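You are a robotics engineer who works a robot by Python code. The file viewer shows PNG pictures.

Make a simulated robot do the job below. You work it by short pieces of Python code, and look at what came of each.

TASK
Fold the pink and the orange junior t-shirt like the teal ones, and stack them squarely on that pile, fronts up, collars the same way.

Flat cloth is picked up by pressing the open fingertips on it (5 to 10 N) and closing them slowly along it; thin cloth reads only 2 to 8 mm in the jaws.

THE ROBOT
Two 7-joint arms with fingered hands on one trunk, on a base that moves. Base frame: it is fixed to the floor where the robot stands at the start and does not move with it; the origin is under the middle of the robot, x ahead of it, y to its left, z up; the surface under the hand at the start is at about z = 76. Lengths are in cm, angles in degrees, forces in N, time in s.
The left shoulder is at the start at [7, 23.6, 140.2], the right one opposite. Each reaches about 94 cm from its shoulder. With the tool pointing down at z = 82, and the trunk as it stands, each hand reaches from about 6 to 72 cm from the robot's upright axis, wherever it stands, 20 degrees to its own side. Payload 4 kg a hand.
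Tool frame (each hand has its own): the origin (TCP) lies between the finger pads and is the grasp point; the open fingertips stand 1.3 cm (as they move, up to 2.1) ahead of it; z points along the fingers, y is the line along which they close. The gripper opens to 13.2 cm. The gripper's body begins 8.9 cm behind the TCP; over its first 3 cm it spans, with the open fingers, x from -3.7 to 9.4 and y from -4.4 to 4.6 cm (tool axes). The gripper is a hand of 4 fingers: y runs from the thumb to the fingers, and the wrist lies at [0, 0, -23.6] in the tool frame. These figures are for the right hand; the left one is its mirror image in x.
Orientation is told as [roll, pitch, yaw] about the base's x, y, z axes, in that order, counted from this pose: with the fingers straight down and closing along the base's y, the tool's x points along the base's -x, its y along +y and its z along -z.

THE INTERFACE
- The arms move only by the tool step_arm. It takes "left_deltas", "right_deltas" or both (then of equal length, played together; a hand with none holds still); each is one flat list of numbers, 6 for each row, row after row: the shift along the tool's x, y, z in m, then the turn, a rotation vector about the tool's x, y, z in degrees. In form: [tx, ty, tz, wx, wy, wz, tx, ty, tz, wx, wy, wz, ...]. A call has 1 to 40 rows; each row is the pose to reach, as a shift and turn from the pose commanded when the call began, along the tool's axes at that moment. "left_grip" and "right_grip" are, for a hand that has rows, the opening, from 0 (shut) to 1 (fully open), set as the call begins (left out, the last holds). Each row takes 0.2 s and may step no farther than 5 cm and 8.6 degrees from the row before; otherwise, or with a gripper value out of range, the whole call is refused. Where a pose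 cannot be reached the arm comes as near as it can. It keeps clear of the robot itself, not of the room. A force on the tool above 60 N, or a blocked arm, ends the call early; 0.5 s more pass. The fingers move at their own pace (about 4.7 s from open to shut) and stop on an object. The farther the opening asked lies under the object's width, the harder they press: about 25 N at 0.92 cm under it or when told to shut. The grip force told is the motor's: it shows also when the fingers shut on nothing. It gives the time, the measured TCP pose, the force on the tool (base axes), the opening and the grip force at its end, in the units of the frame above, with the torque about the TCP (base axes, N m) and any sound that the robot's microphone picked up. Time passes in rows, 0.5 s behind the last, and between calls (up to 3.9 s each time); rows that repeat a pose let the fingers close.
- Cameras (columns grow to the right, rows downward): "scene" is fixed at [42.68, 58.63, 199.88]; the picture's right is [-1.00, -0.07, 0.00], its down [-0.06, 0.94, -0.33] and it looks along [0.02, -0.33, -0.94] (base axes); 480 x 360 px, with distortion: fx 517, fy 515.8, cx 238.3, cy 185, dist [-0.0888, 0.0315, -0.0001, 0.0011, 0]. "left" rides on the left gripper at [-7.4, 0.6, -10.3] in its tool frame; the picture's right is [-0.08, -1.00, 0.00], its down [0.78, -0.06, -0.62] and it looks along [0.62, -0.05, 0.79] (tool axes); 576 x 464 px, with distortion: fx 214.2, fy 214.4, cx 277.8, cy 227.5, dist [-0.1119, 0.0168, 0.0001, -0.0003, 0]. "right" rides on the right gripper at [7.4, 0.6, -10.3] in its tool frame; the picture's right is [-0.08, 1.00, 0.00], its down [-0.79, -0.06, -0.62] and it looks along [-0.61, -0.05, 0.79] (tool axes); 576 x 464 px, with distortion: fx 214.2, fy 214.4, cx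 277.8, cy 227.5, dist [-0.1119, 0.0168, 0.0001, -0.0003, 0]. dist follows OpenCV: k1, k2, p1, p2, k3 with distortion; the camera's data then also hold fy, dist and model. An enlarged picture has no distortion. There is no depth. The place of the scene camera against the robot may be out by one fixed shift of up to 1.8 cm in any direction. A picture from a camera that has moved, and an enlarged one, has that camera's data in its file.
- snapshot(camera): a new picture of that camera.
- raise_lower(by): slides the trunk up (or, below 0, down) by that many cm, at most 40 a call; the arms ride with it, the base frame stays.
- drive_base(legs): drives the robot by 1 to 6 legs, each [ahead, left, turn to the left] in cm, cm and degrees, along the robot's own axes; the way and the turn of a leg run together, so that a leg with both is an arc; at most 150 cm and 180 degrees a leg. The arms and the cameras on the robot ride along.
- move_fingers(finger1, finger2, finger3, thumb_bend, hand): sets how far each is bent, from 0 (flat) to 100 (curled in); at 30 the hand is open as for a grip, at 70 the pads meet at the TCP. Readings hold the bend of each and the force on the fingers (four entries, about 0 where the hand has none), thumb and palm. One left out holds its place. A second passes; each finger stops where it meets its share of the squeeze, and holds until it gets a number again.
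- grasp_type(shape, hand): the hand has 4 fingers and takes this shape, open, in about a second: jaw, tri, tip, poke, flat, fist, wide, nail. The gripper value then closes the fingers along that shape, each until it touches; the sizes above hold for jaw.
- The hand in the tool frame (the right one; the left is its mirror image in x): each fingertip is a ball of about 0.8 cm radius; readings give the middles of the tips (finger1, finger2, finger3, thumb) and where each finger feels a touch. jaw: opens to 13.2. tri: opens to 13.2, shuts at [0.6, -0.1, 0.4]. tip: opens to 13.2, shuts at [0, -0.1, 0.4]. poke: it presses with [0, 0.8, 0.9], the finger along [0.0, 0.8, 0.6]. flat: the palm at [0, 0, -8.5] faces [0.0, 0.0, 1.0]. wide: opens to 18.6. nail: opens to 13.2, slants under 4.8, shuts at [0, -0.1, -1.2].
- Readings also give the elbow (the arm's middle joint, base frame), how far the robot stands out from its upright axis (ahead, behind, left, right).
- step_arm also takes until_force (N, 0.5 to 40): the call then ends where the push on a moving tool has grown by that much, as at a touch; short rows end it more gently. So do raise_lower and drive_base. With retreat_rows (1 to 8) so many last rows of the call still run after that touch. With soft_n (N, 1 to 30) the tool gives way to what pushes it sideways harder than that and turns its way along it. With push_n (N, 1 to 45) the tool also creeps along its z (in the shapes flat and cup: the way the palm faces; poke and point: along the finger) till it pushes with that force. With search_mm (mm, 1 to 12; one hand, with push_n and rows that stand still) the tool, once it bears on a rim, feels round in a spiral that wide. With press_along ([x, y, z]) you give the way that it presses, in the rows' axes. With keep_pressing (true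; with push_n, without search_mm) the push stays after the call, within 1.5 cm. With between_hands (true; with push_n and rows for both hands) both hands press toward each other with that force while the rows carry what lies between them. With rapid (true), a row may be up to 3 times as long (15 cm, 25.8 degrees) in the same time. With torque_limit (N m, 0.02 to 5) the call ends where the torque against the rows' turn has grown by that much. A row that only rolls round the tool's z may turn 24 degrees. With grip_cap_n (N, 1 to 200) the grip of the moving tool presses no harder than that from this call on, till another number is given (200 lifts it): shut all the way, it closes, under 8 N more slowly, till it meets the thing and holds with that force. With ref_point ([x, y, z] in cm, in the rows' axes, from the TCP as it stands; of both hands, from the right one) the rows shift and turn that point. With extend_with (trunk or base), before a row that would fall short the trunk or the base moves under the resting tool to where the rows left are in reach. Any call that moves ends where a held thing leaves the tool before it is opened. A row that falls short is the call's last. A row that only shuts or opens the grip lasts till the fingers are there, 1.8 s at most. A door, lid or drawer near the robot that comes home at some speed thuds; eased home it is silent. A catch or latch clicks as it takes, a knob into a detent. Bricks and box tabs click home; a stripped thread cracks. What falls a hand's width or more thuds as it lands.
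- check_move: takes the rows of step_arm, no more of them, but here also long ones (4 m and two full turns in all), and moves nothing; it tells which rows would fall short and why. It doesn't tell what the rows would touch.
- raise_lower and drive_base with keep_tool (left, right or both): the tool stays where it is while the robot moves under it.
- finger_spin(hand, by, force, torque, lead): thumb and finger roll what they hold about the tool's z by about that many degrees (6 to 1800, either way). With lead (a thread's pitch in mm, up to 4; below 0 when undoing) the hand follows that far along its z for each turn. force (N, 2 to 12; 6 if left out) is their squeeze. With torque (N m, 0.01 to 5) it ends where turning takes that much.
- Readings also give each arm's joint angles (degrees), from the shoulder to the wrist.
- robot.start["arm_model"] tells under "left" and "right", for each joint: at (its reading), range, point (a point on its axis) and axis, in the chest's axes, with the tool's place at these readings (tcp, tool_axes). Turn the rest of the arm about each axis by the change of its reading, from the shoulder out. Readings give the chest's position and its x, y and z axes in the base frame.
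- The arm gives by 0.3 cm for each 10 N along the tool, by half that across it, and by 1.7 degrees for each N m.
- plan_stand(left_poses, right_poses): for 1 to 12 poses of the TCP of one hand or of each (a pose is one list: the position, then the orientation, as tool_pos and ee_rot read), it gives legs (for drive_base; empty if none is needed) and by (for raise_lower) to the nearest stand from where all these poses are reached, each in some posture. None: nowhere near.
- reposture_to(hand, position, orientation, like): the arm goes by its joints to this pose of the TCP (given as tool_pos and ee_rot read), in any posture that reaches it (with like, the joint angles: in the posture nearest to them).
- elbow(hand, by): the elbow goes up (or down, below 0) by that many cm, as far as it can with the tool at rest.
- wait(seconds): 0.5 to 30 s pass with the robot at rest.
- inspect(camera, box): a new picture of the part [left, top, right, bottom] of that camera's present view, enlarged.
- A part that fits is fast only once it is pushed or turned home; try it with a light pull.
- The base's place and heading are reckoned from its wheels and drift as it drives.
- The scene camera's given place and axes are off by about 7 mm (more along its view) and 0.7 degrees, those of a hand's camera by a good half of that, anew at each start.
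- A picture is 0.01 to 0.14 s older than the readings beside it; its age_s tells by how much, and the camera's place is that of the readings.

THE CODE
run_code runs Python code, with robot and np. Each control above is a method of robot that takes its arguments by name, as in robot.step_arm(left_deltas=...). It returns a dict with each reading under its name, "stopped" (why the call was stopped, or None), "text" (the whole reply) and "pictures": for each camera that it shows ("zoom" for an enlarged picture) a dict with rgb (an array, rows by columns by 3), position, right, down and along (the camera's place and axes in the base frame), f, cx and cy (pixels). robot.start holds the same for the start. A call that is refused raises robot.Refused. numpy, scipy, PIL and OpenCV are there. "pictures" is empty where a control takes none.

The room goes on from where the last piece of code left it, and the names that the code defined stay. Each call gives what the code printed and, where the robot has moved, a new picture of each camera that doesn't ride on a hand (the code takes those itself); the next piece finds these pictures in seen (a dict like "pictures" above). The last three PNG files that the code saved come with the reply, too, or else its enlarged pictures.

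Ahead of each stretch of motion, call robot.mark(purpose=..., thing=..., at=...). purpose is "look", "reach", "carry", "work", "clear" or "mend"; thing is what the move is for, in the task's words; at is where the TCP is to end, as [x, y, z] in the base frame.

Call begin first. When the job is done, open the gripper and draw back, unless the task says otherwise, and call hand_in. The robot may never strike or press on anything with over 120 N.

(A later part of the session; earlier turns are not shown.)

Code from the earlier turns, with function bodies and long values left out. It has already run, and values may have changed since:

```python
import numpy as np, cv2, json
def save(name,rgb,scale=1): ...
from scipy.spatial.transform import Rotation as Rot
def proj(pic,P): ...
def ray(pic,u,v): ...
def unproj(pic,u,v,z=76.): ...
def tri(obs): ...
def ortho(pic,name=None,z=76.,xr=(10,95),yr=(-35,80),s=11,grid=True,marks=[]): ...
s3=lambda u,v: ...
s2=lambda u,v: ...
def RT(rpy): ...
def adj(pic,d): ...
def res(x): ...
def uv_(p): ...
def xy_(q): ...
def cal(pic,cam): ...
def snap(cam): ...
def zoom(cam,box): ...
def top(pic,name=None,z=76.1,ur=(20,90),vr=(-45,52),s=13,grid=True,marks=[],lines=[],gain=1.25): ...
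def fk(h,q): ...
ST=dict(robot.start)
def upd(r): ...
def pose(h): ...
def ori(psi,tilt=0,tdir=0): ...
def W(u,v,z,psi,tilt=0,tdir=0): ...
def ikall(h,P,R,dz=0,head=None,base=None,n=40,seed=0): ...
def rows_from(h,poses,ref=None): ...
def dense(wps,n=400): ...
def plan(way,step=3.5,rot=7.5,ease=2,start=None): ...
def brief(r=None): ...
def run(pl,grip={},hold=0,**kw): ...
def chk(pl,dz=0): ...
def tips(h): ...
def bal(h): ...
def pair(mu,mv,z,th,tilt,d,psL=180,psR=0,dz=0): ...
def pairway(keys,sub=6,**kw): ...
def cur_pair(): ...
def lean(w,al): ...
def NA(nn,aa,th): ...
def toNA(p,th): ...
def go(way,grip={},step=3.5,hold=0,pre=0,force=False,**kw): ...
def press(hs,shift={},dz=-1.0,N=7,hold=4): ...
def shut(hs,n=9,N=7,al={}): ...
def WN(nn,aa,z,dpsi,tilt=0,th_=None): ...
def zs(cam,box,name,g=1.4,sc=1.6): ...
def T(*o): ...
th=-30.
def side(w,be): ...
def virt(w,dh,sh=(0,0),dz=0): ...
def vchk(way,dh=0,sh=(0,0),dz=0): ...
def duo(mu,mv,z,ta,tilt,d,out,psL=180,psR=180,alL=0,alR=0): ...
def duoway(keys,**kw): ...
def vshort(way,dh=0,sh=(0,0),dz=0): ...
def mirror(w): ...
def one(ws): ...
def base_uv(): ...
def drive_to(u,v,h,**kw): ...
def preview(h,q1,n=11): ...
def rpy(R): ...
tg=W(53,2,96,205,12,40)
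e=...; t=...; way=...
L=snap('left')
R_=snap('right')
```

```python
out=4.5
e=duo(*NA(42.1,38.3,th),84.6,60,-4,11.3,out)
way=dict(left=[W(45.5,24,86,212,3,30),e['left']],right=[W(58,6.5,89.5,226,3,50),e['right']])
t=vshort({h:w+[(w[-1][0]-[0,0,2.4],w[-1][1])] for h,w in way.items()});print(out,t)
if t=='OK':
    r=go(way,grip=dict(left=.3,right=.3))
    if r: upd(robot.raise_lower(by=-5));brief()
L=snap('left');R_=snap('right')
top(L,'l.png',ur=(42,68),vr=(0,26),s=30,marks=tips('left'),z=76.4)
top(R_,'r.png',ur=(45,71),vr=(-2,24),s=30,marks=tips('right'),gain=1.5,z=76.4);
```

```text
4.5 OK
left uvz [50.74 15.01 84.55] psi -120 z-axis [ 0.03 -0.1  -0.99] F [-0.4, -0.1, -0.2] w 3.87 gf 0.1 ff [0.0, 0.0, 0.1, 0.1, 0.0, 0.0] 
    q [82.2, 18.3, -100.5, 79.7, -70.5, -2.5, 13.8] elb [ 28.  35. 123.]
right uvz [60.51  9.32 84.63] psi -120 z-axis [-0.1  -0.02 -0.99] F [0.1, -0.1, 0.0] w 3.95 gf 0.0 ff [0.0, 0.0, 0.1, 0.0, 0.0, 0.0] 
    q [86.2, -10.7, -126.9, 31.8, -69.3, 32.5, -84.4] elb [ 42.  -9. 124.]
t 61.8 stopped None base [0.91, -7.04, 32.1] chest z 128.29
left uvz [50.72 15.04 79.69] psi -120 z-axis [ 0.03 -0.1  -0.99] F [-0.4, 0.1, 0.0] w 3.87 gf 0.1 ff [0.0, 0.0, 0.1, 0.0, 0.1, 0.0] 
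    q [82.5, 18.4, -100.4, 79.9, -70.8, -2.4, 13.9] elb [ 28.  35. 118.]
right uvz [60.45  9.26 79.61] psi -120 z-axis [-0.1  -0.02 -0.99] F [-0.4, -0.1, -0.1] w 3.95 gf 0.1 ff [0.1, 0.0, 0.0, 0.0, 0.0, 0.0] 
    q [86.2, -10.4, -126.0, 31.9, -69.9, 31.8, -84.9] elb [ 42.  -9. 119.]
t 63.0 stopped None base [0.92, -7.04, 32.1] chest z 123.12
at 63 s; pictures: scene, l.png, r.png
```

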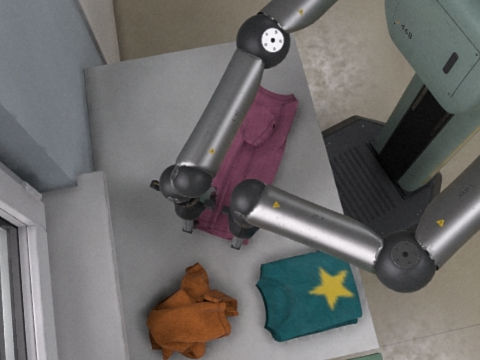

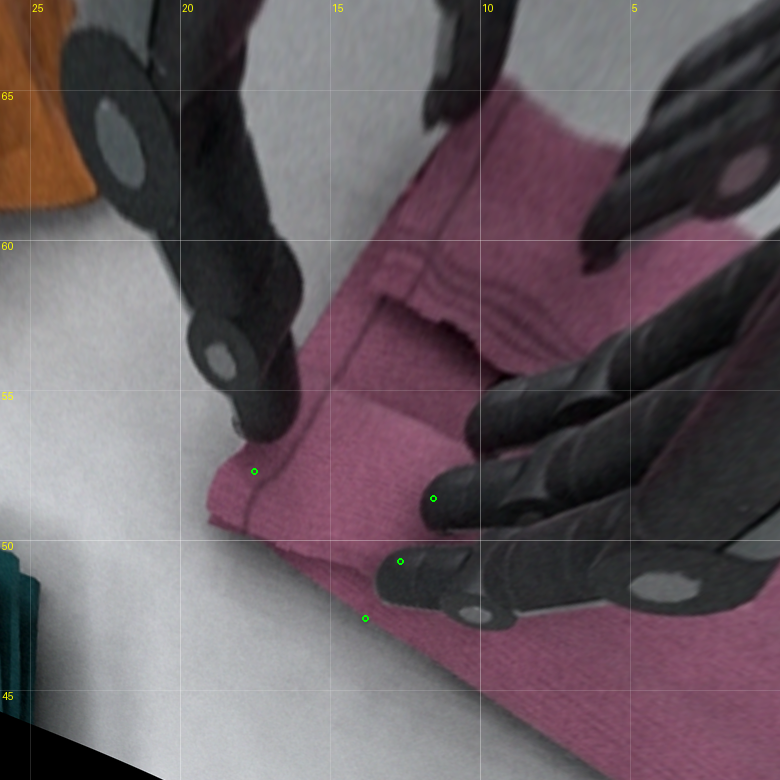

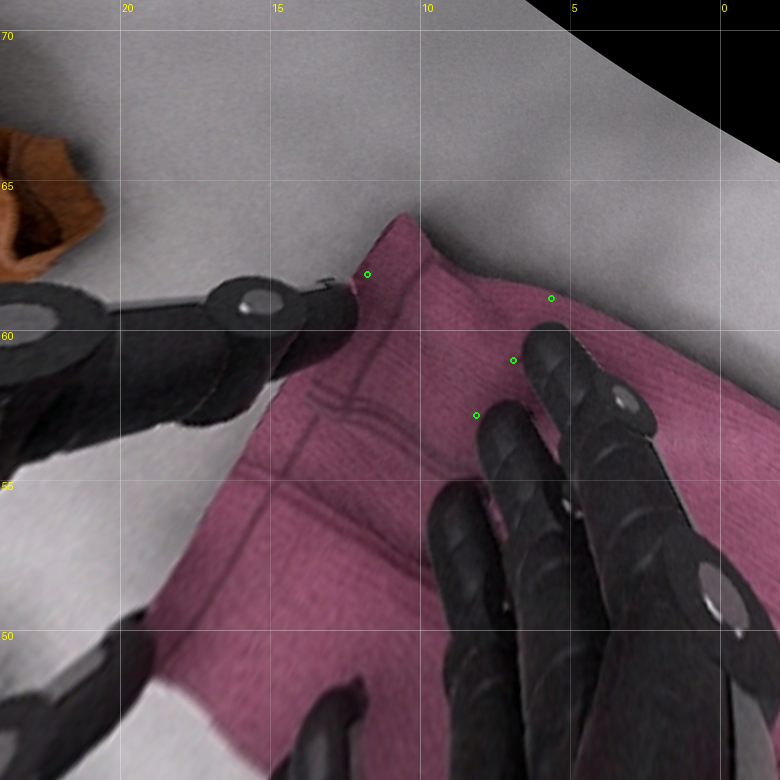

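```python
press(['left','right'],shift=dict(left=NA(0,.5,th),right=NA(0,.3,th)),dz=-1.5,hold=5)
al={h:float(np.clip(-.5*bal(h)[1],-2,2)) for h in('left','right')};print(al)
def shut(hs,n=8,N=7,al={},g=0):
    a={}
    for h in hs: a[h+'_deltas']=[0,0,0,al.get(h,0),0,0]*n; a[h+'_grip']=g
    r=upd(robot.step_arm(**a,push_n=N));brief();print({h:ST[h+'_bend'] for h in hs});return r
shut(['left','right'],al=al,g=.01)
z1=zs('left',[200,130,380,280],'z1.png',1.3);z2=zs('right',[190,130,370,280],'z2.png',1.5)
S=zoom('scene',[140,70,330,260]);top(S,'s.png',ur=(22,75),vr=(-32,25),s=20);
```

```text
left z 77.76 F [-1.6, -0.8, 6.8] centre of press [ 1.06 -4.08]
right z 77.53 F [-0.6, -0.9, 8.0] centre of press [ 0.08 -0.56]
{'left': 2.0, 'right': 0.2799676953258371}
left uvz [51.02 15.18 77.79] psi -120 z-axis [ 0.06 -0.07 -1.  ] F [-1.2, -1.4, 8.5] w 0.0 gf 12.8 ff [0.1, 0.0, 0.0, 0.1, 0.0, 0.1] 
    q [81.0, 17.3, -101.7, 78.3, -68.9, -5.0, 13.0] elb [ 28.  35. 117.]
right uvz [60.51  9.5  77.57] psi -120 z-axis [-0.1  -0.02 -0.99] F [-0.4, -1.2, 8.2] w 0.13 gf 0.1 ff [0.0, 0.1, 0.0, 0.0, 0.0, 0.0] 
    q [82.8, -14.7, -134.4, 24.4, -66.1, 38.9, -84.2] elb [ 40.  -7. 117.]
t 67.4 stopped None base [0.91, -7.04, 32.1] chest z 123.14
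{'left': [71.0, 69.0, 71.0, 67.0], 'right': [70.0, 67.0, 70.0, 69.0]}
at 68 s; pictures: scene, z1.png, z2.png, s.png
```

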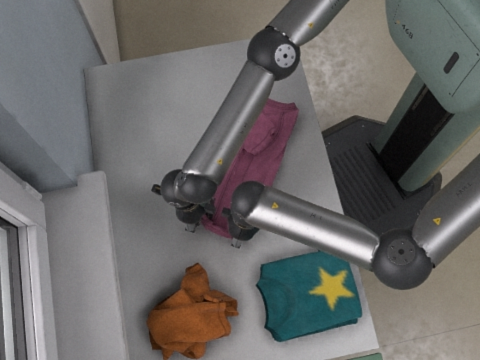

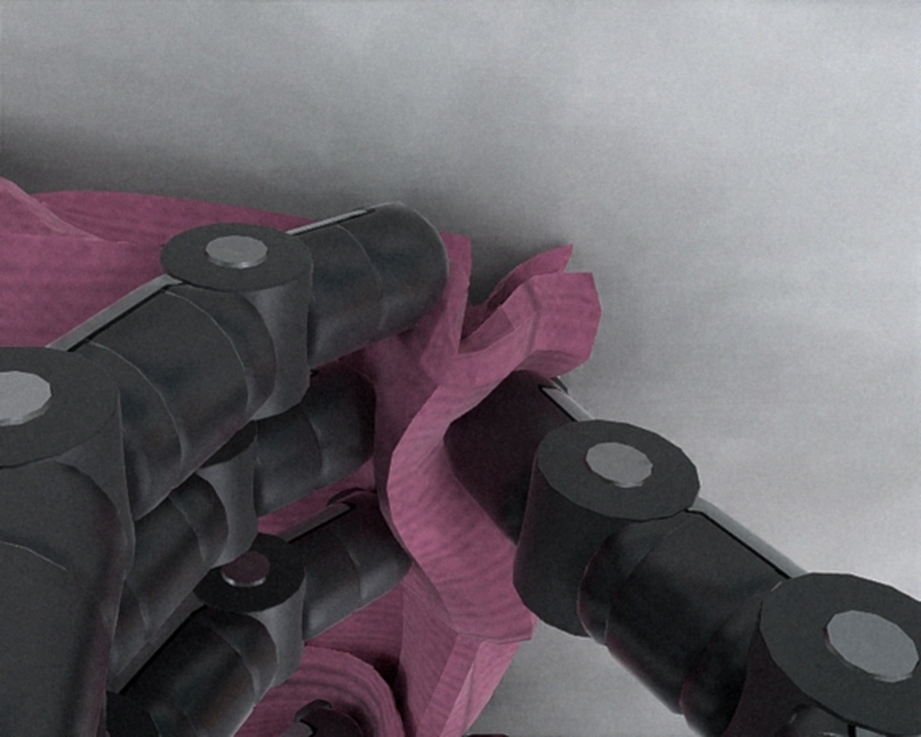

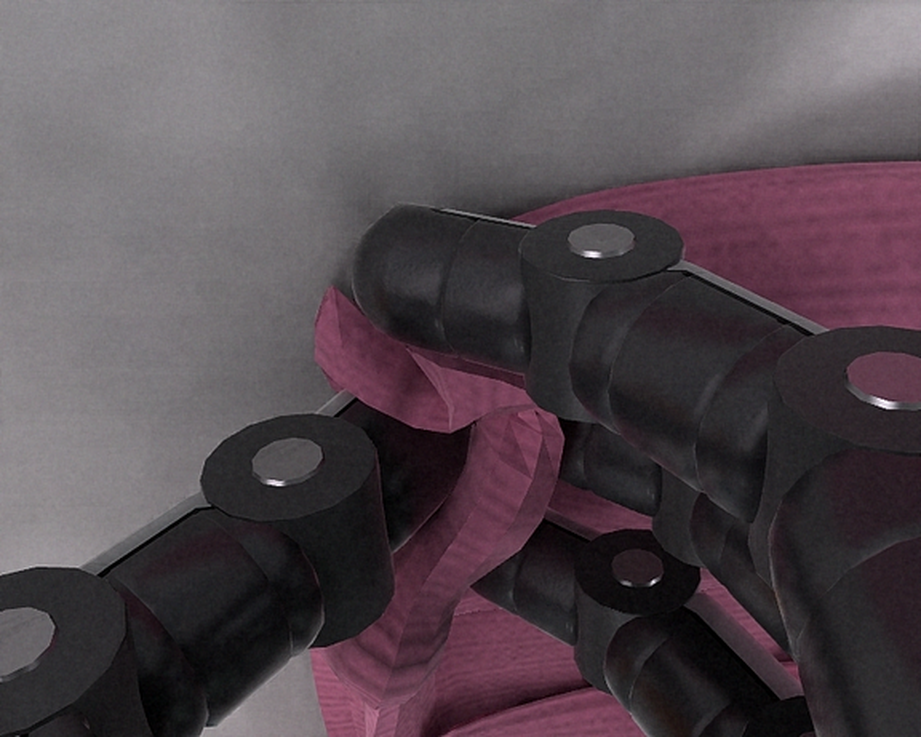

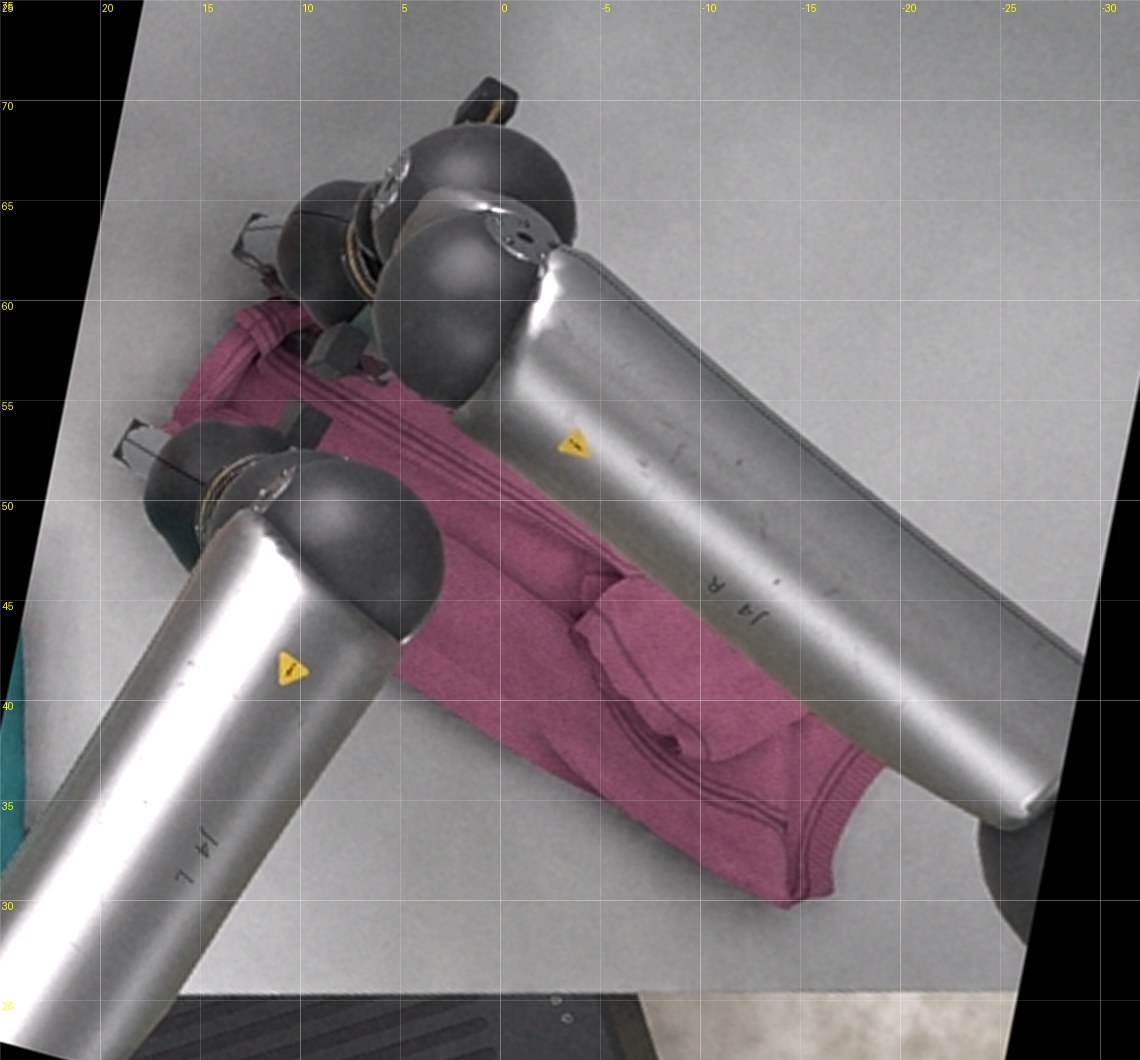

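```python
print(toNA(uv_(pose('left')[0]),th),toNA(uv_(pose('right')[0]),th))
ta=58.6
def nn(a_): return 41.2+.9*(a_-1)/37.6
def K(a_,z,tilt,d=11.2,o=4.5): return [*NA(nn(a_),a_,th),z,ta,tilt,d,o]
way=duoway([K(37.8,80.5,-2),K(35,85,4),K(30,88.5,12)])
robot.mark(purpose='work',thing='pink t-shirt',at=list(duoway([K(6.3,80,25)])['right'][0][0]))
r=go(way,step=2.2)
sh=np.array([np.cos(np.radians(ta)),np.sin(np.radians(ta))])*-15
print(vshort(duoway([K(15,88.5,12),K(10,85,20),K(6.3,80,25),K(6,80,0),K(0,79.5,0),K(19,78.5,-10)]),0,sh))
L=snap('left');R_=snap('right');save('l.png',L['rgb'],1.5);save('r.png',np.clip(R_['rgb']*1.4,0,255).astype(np.uint8),1.5)
```

```text
[36.59 38.66] [47.65 38.48]
left uvz [46.6   8.06 88.14] psi -121 z-axis [ 0.17  0.14 -0.98] F [0.7, -0.5, -0.4] w 0.0 gf 25.1 ff [0.0, 0.0, 0.0, 0.1, 0.1, 0.0] 
    q [103.7, 4.5, -113.5, 101.2, -71.4, -2.2, 46.3] elb [ 31.  28. 130.]
right uvz [56.02  2.11 88.04] psi -121 z-axis [ 0.04  0.22 -0.97] F [-0.8, 0.3, -0.1] w 0.0 gf 25.0 ff [0.0, 0.0, 0.0, 0.1, 0.0, 0.0] 
    q [93.8, 29.5, -103.2, 94.8, -65.4, 1.5, -66.1] elb [ 47. -32. 124.]
t 71.5 stopped None base [0.92, -7.04, 32.1] chest z 123.05
OK
at 72 s; pictures: scene, l.png, r.png
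```

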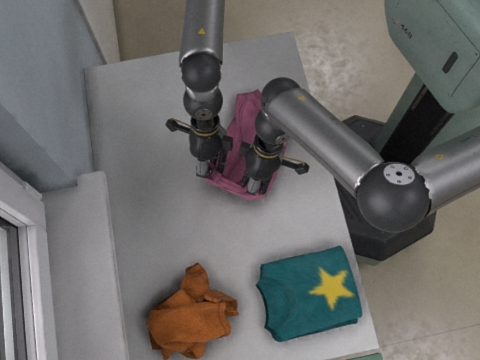

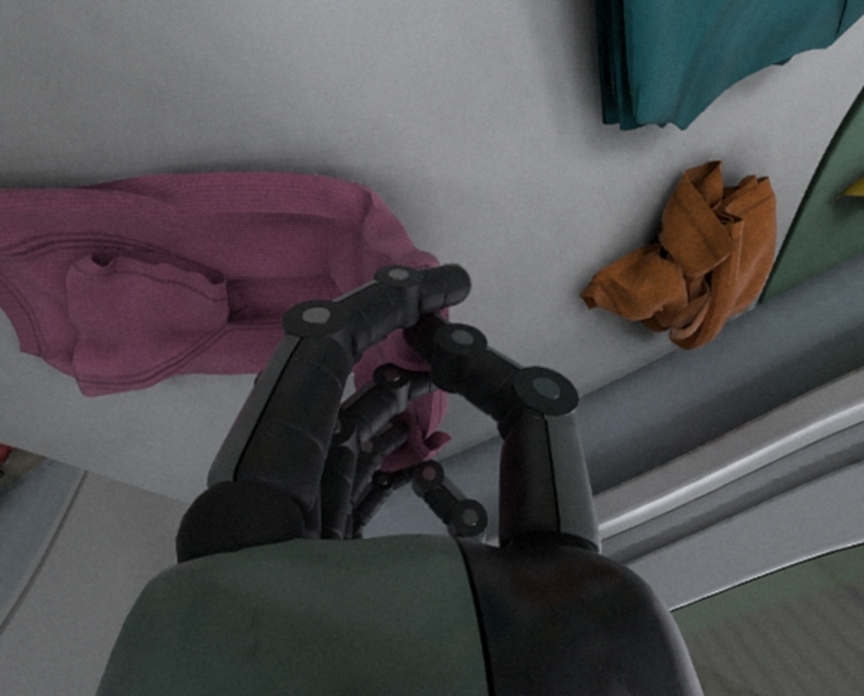

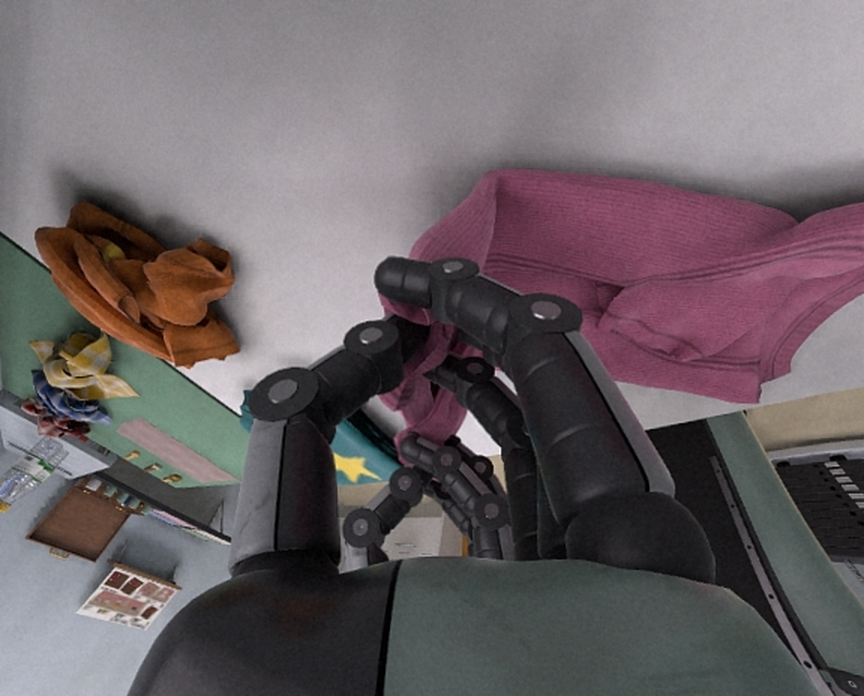

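```python
OL=zs('left',[375,95,535,245],'z1.png',1.5);OR=zs('right',[10,120,175,260],'z2.png',1.5)
b=base_uv();drive_to(b[0]+sh[0],b[1]+sh[1],b[2])
print(toNA(uv_(pose('left')[0]),th),toNA(uv_(pose('right')[0]),th))
S=zoom('scene',[140,70,330,260]);top(S,'s.png',ur=(22,75),vr=(-32,25),s=20,marks=tips('left')+tips('right'));
```

```text
leg [-11.2  -9.9   0. ] base uvh [ -8.51 -19.99  17.3 ]
left uvz [39.12 -5.13 88.11] psi -121 z-axis [ 0.17  0.14 -0.98] F [1.2, -0.7, -0.5] w 0.0 gf 24.3 ff [0.0, 0.0, 0.0, 0.1, 0.0, 0.0] 
    q [103.6, 4.4, -113.6, 101.1, -71.4, -2.3, 46.2] elb [ 24.  14. 130.]
right uvz [ 48.54 -11.09  88.04] psi -121 z-axis [ 0.04  0.22 -0.97] F [-0.7, -0.2, -0.4] w 0.0 gf 25.1 ff [0.0, 0.1, 0.1, 0.0, 0.0, 0.1] 
    q [93.7, 29.5, -103.2, 94.6, -65.4, 1.5, -66.2] elb [ 40. -45. 124.]
t 73.5 stopped None base [-3.05, -21.51, 32.3] chest z 123.05
[36.44 15.12] [47.59 14.67]
at 74 s; pictures: scene, z1.png, z2.png, s.png
```

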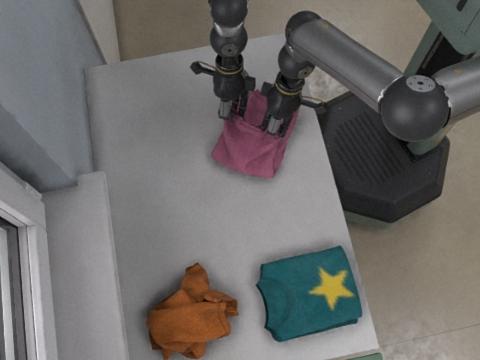

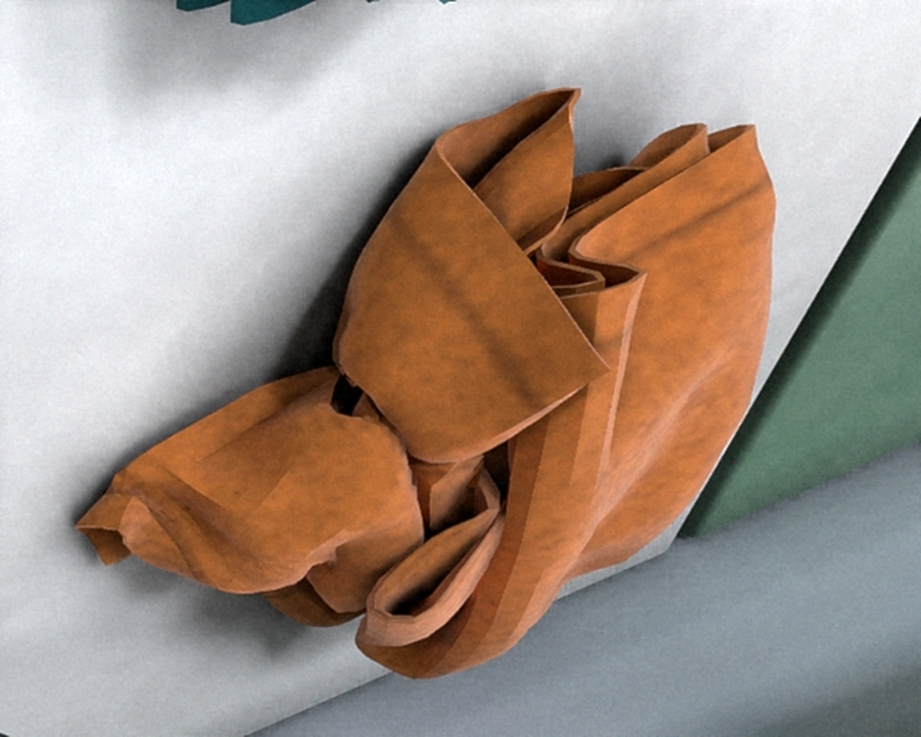

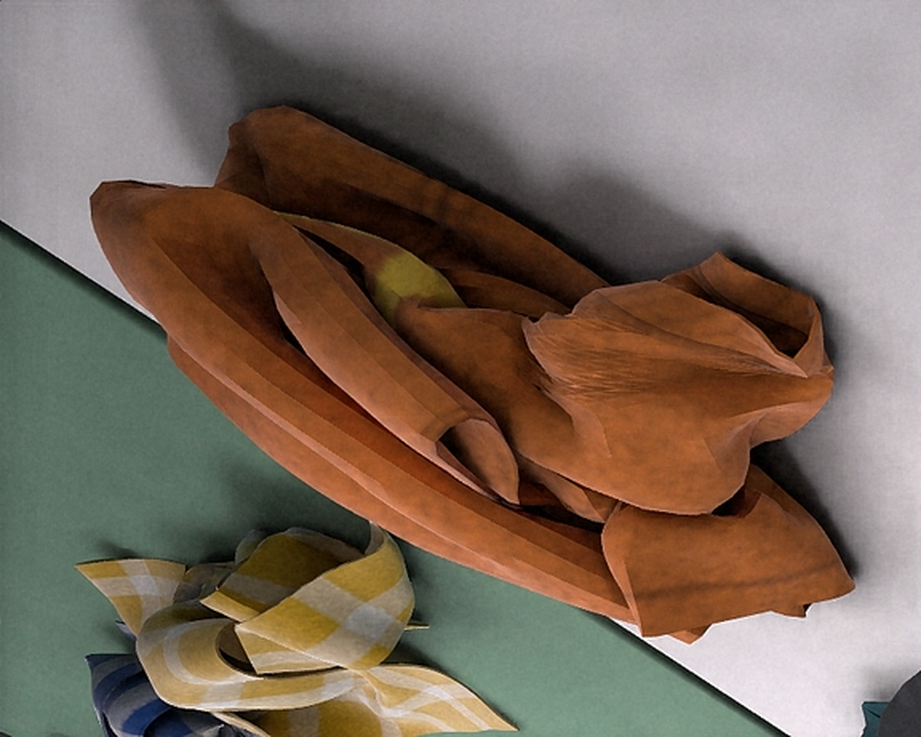

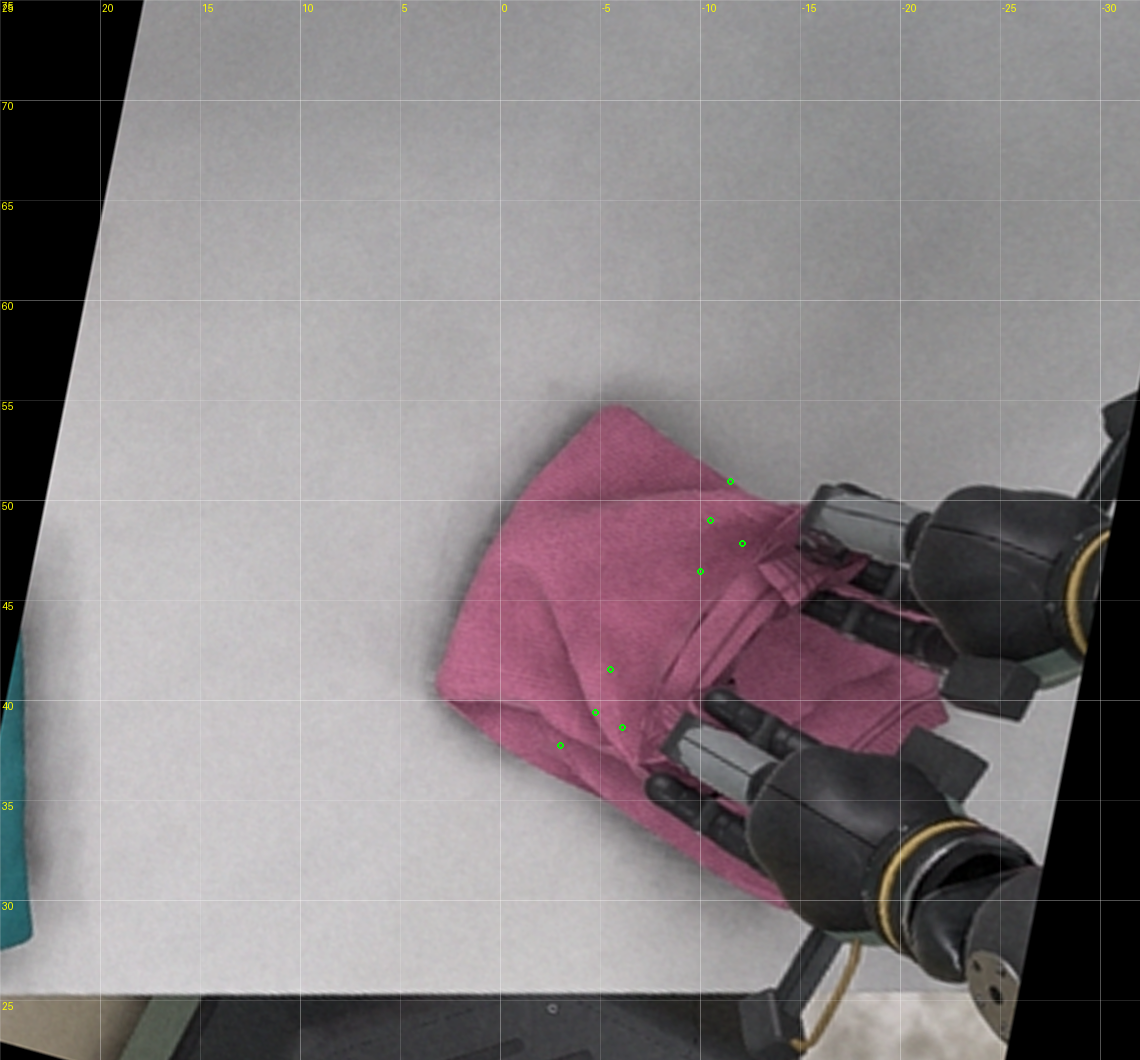

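```python
way=duoway([K(10.5,85.3,19,11.5),K(6.6,80.4,25,11.8)])
r=go(way,step=1.8)
L=snap('left');R_=snap('right');save('l.png',L['rgb'],1.5);save('r.png',np.clip(R_['rgb']*1.4,0,255).astype(np.uint8),1.5)
S=zoom('scene',[190,60,330,200]);top(S,'s.png',ur=(22,62),vr=(-30,12),s=25,z=77);
```

```text
left uvz [ 34.12 -11.92  80.35] psi -121 z-axis [ 0.29  0.32 -0.9 ] F [2.4, -0.5, -0.7] w 0.0 gf 24.7 ff [0.2, 0.1, 0.0, 0.0, 0.1, 0.0] 
    q [97.2, -18.8, -122.8, 97.8, -75.6, -12.0, 67.5] elb [ 26.   1. 125.]
right uvz [ 44.1  -18.02  80.43] psi -122 z-axis [ 0.15  0.4  -0.9 ] F [-1.8, 0.3, -0.4] w 0.0 gf 25.1 ff [0.0, 0.1, 0.0, 0.0, 0.0, 0.0] 
    q [81.8, 50.2, -106.8, 113.8, -44.5, -17.0, -77.2] elb [ 35. -57. 119.]
t 75.9 stopped None base [-3.05, -21.5, 32.3] chest z 122.99
at 76 s; pictures: scene, l.png, r.png, s.png
```

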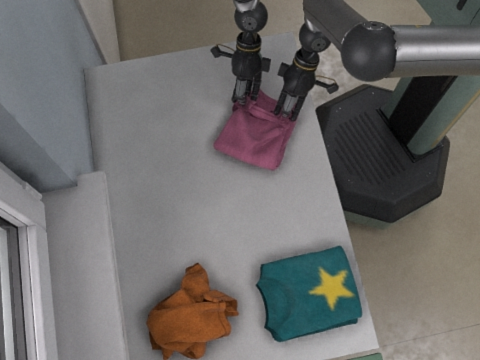

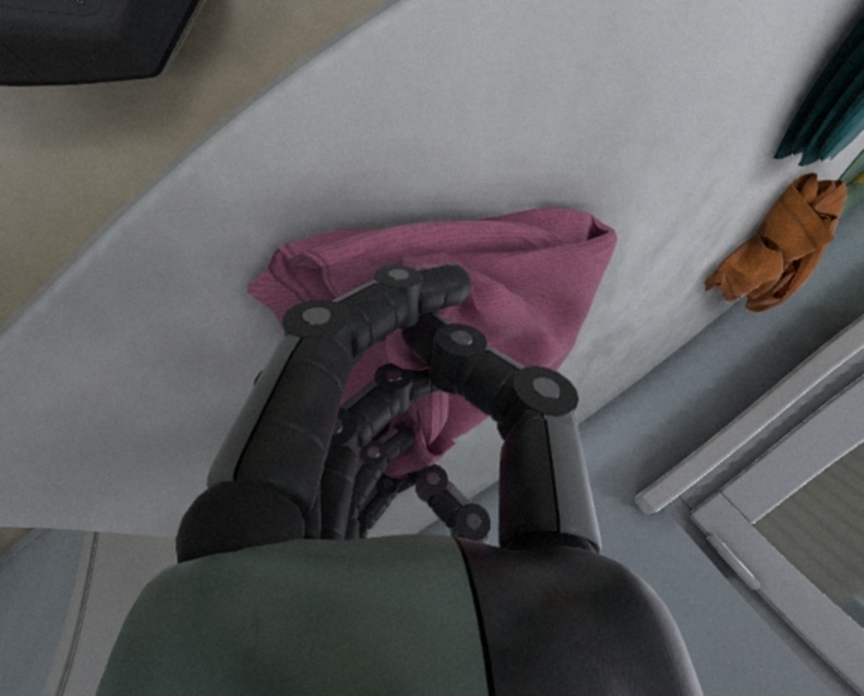

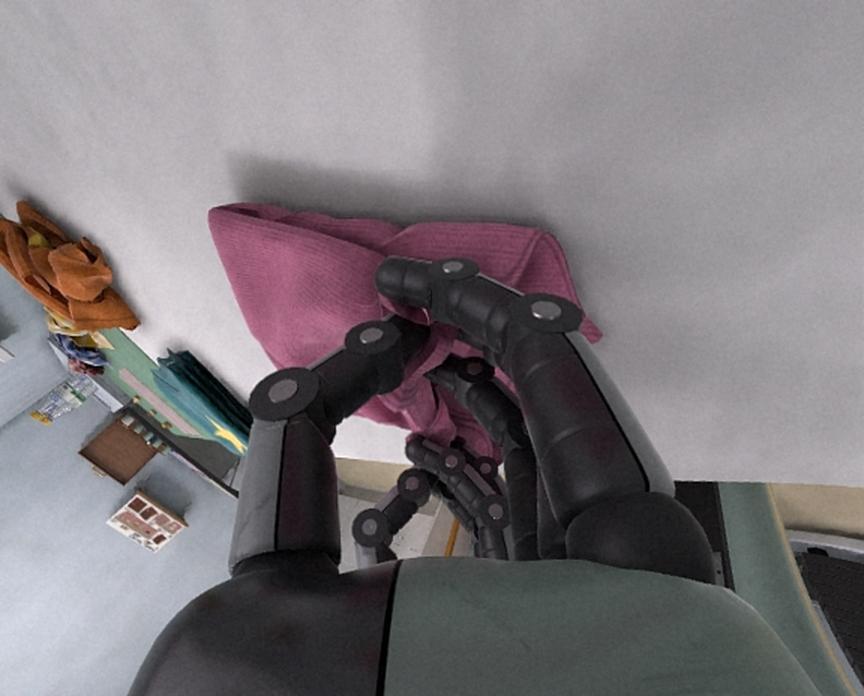

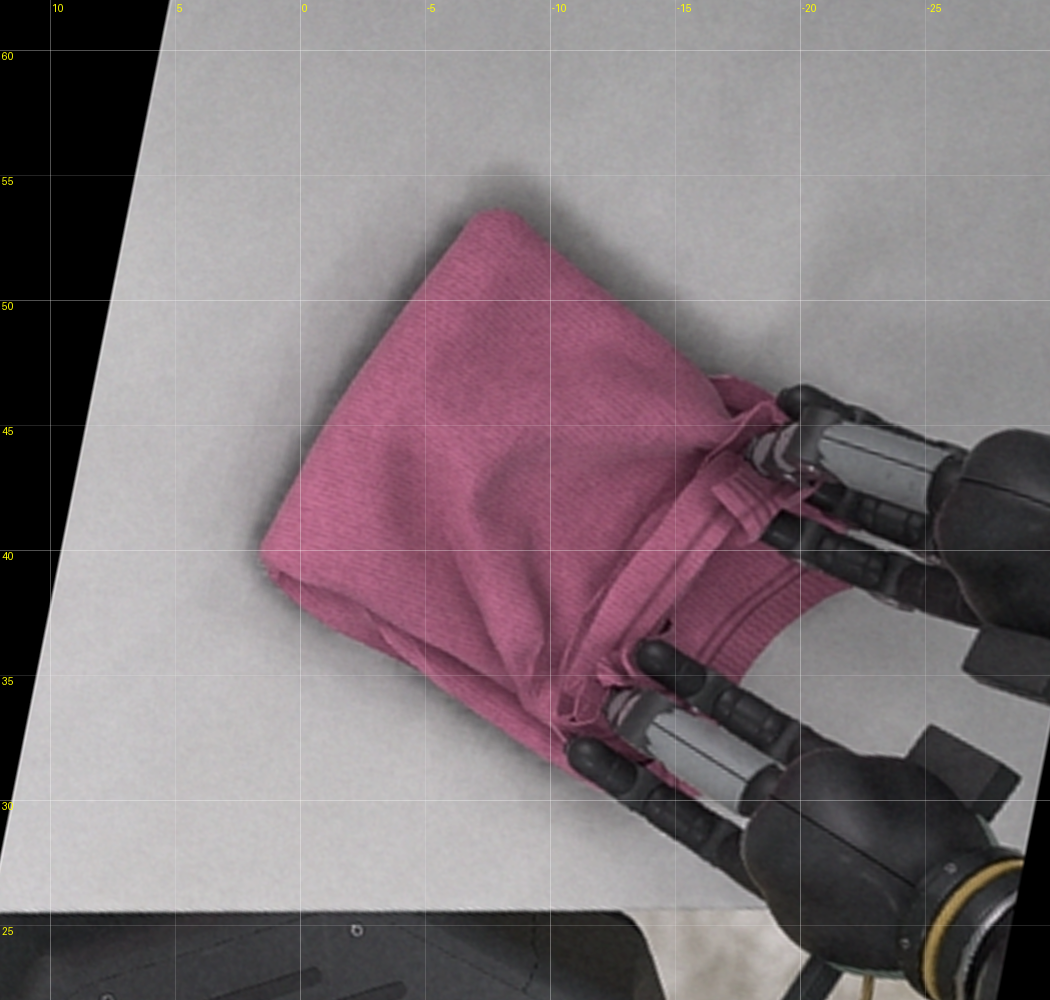

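```python
robot.mark(purpose='clear',thing='pink t-shirt',at=list(duoway([K(6.3,80.3,12)])['right'][0][0]))
pl=plan(duoway([K(6.3,80.2,22,11.8),K(6.3,80.3,12,11.8)]),rot=2.2);print(len(pl['left']))
r=run(pl,grip=dict(left=.45,right=.45),hold=3);brief()
z1=zs('left',[150,110,420,330],'z1.png',1.3);z2=zs('right',[130,110,420,330],'z2.png',1.5)
S=zoom('scene',[190,60,330,200]);top(S,'s.png',ur=(22,62),vr=(-30,12),s=25,z=77);
```

```text
8
left uvz [ 33.84 -12.07  80.32] psi -121 z-axis [ 0.18  0.14 -0.97] F [0.2, -0.7, -0.6] w 5.9 gf 0.1 ff [0.0, 0.0, 0.1, 0.0, 0.0, 0.0] 
    q [97.0, -7.8, -119.3, 101.1, -67.3, -9.1, 58.9] elb [ 26.   7. 126.]
right uvz [ 43.95 -18.29  80.24] psi -121 z-axis [ 0.05  0.22 -0.98] F [-0.2, 0.1, 0.0] w 5.9 gf 0.1 ff [0.0, 0.0, 0.1, 0.0, 0.0, 0.0] 
    q [85.8, 40.6, -106.7, 106.6, -59.2, -9.6, -69.1] elb [ 38. -51. 120.]
t 78.7 stopped None base [-3.05, -21.5, 32.3] chest z 123.01
at 80 s; pictures: scene, z1.png, z2.png, s.png
```

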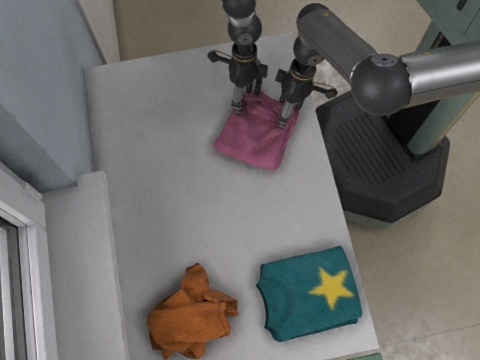

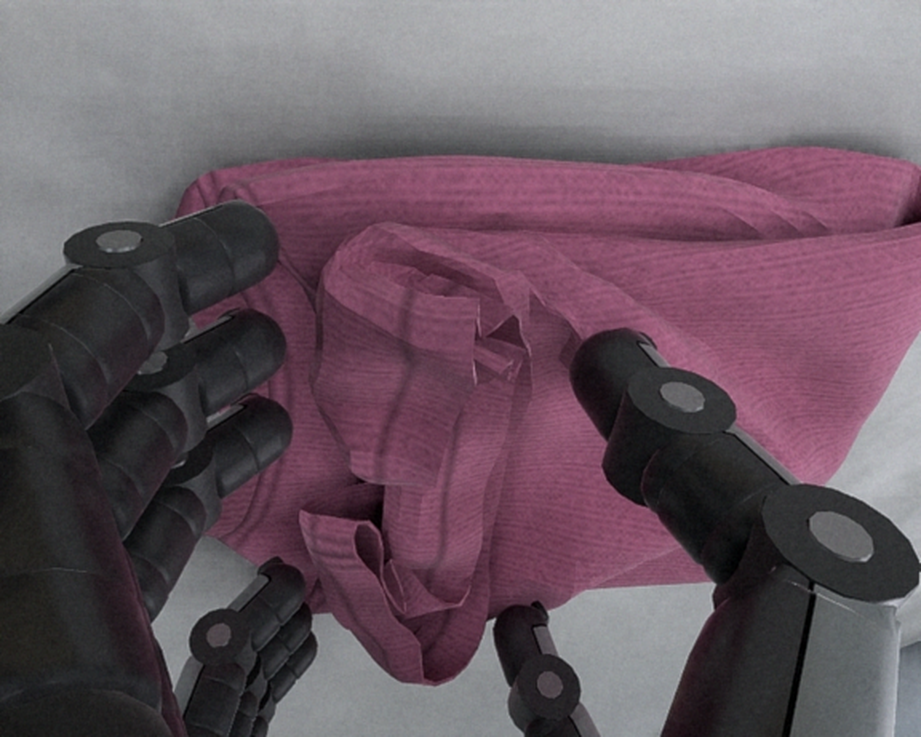

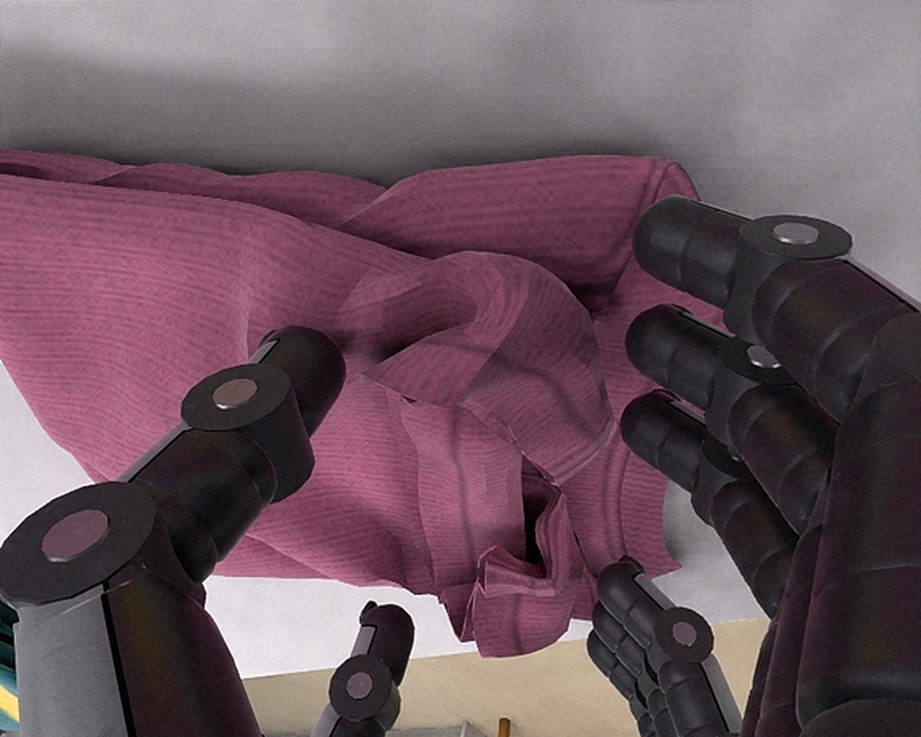

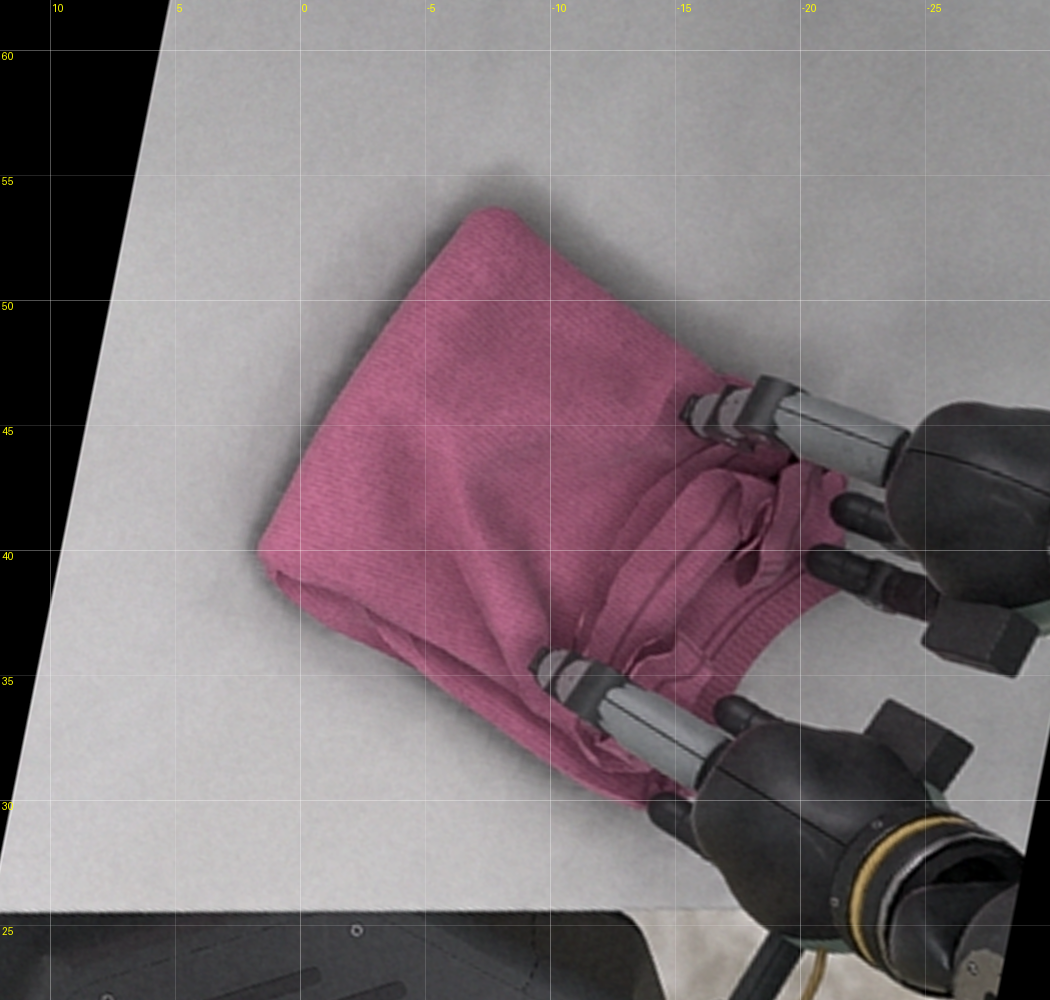

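```python
way=duoway([K(6.3,80.0,2,11.6),K(4,79.8,-4,11.6),K(0.5,79.5,-5,11.8),K(-2.8,79.2,-5,12),K(-3.8,80.5,-5,12),K(-2,84,-3,12)])
robot.mark(purpose='work',thing='pink t-shirt',at=list(way['right'][-1][0]))
r=go(way,step=1.5)
z1=zs('left',[150,110,480,330],'z1.png',1.3);z2=zs('right',[80,110,420,330],'z2.png',1.5)
S=zoom('scene',[190,60,330,200]);top(S,'s.png',ur=(22,62),vr=(-30,12),s=25,z=77);
```

```text
left uvz [ 29.52 -19.1   84.04] psi -122 z-axis [ 0.03 -0.09 -1.  ] F [-0.6, 0.0, -0.1] w 5.93 gf 0.0 ff [0.0, 0.1, 0.0, 0.0, 0.1, 0.0] 
    q [96.6, -3.5, -110.4, 105.8, -62.8, -1.4, 59.4] elb [ 25.  10. 126.]
right uvz [ 39.74 -25.4   84.09] psi -122 z-axis [-0.1 -0.  -1. ] F [-0.3, 0.1, -0.1] w 5.93 gf 0.2 ff [0.0, 0.0, 0.1, 0.1, 0.1, 0.1] 
    q [95.5, 40.9, -111.6, 112.2, -72.2, 2.4, -60.9] elb [ 38. -52. 125.]
t 83.5 stopped None base [-3.05, -21.5, 32.3] chest z 123.01
at 84 s; pictures: scene, z1.png, z2.png, s.png
```

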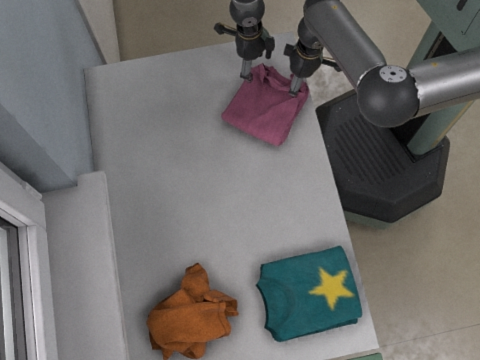

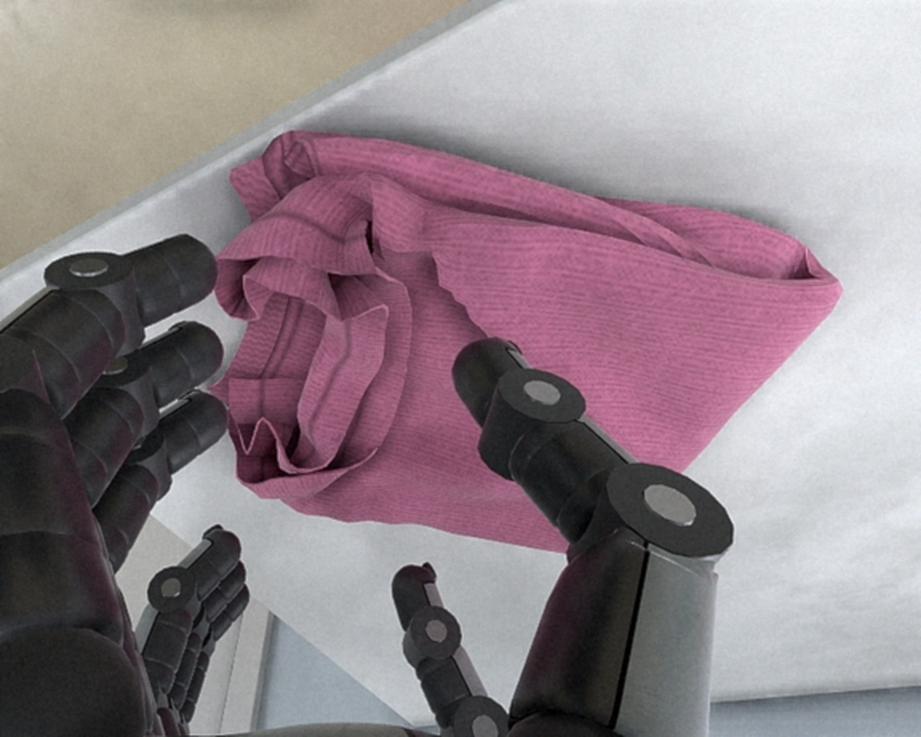

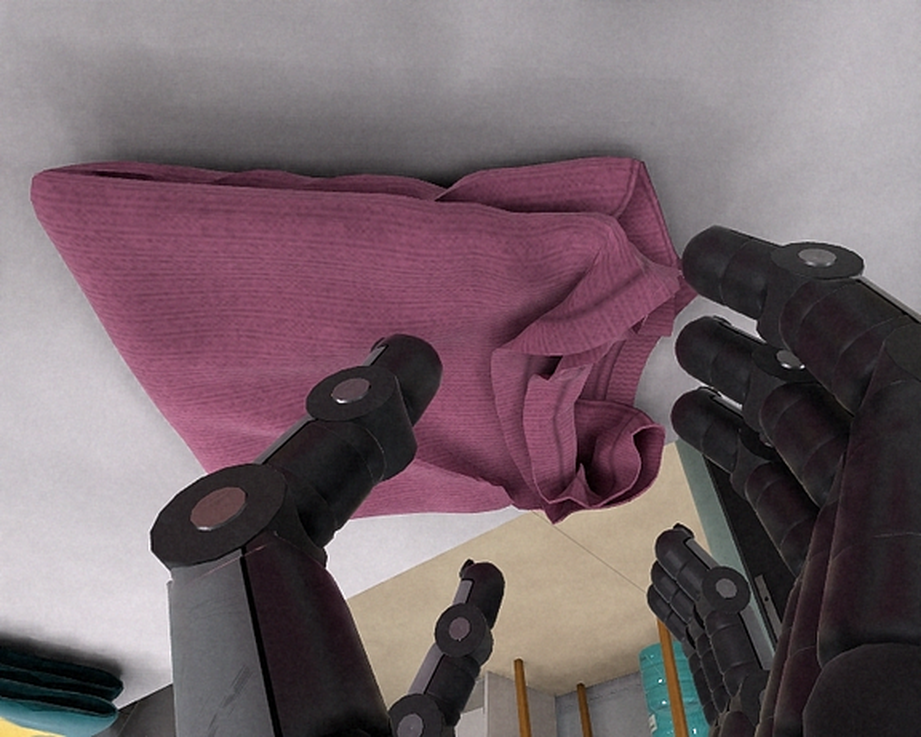

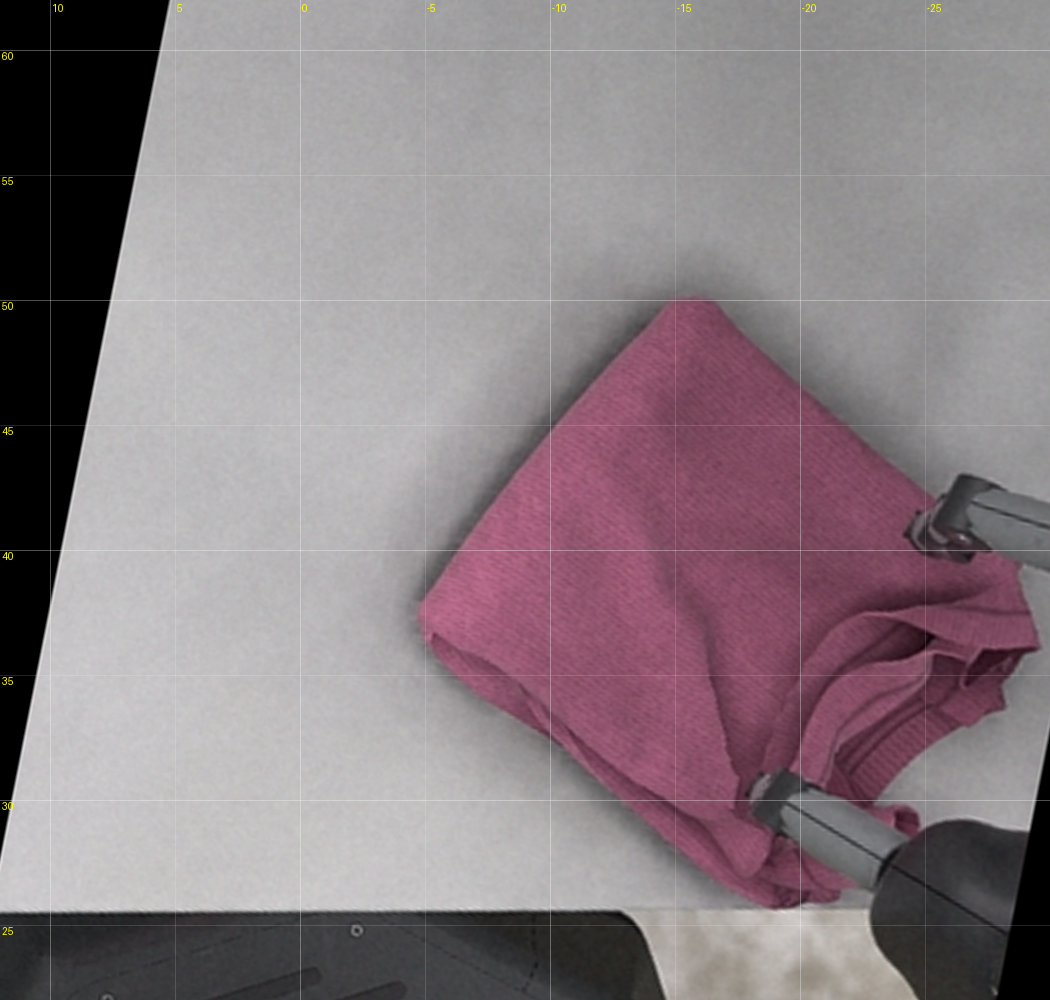

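```python
z3=zs('scene',[215,55,320,150],'z3.png',1.3,2.2)
z1=zs('left',[190,130,320,290],'z1.png',1.3);z2=zs('right',[230,140,350,290],'z2.png',1.5)
```

```text
at 84 s; pictures: z3.png, z1.png, z2.png
```

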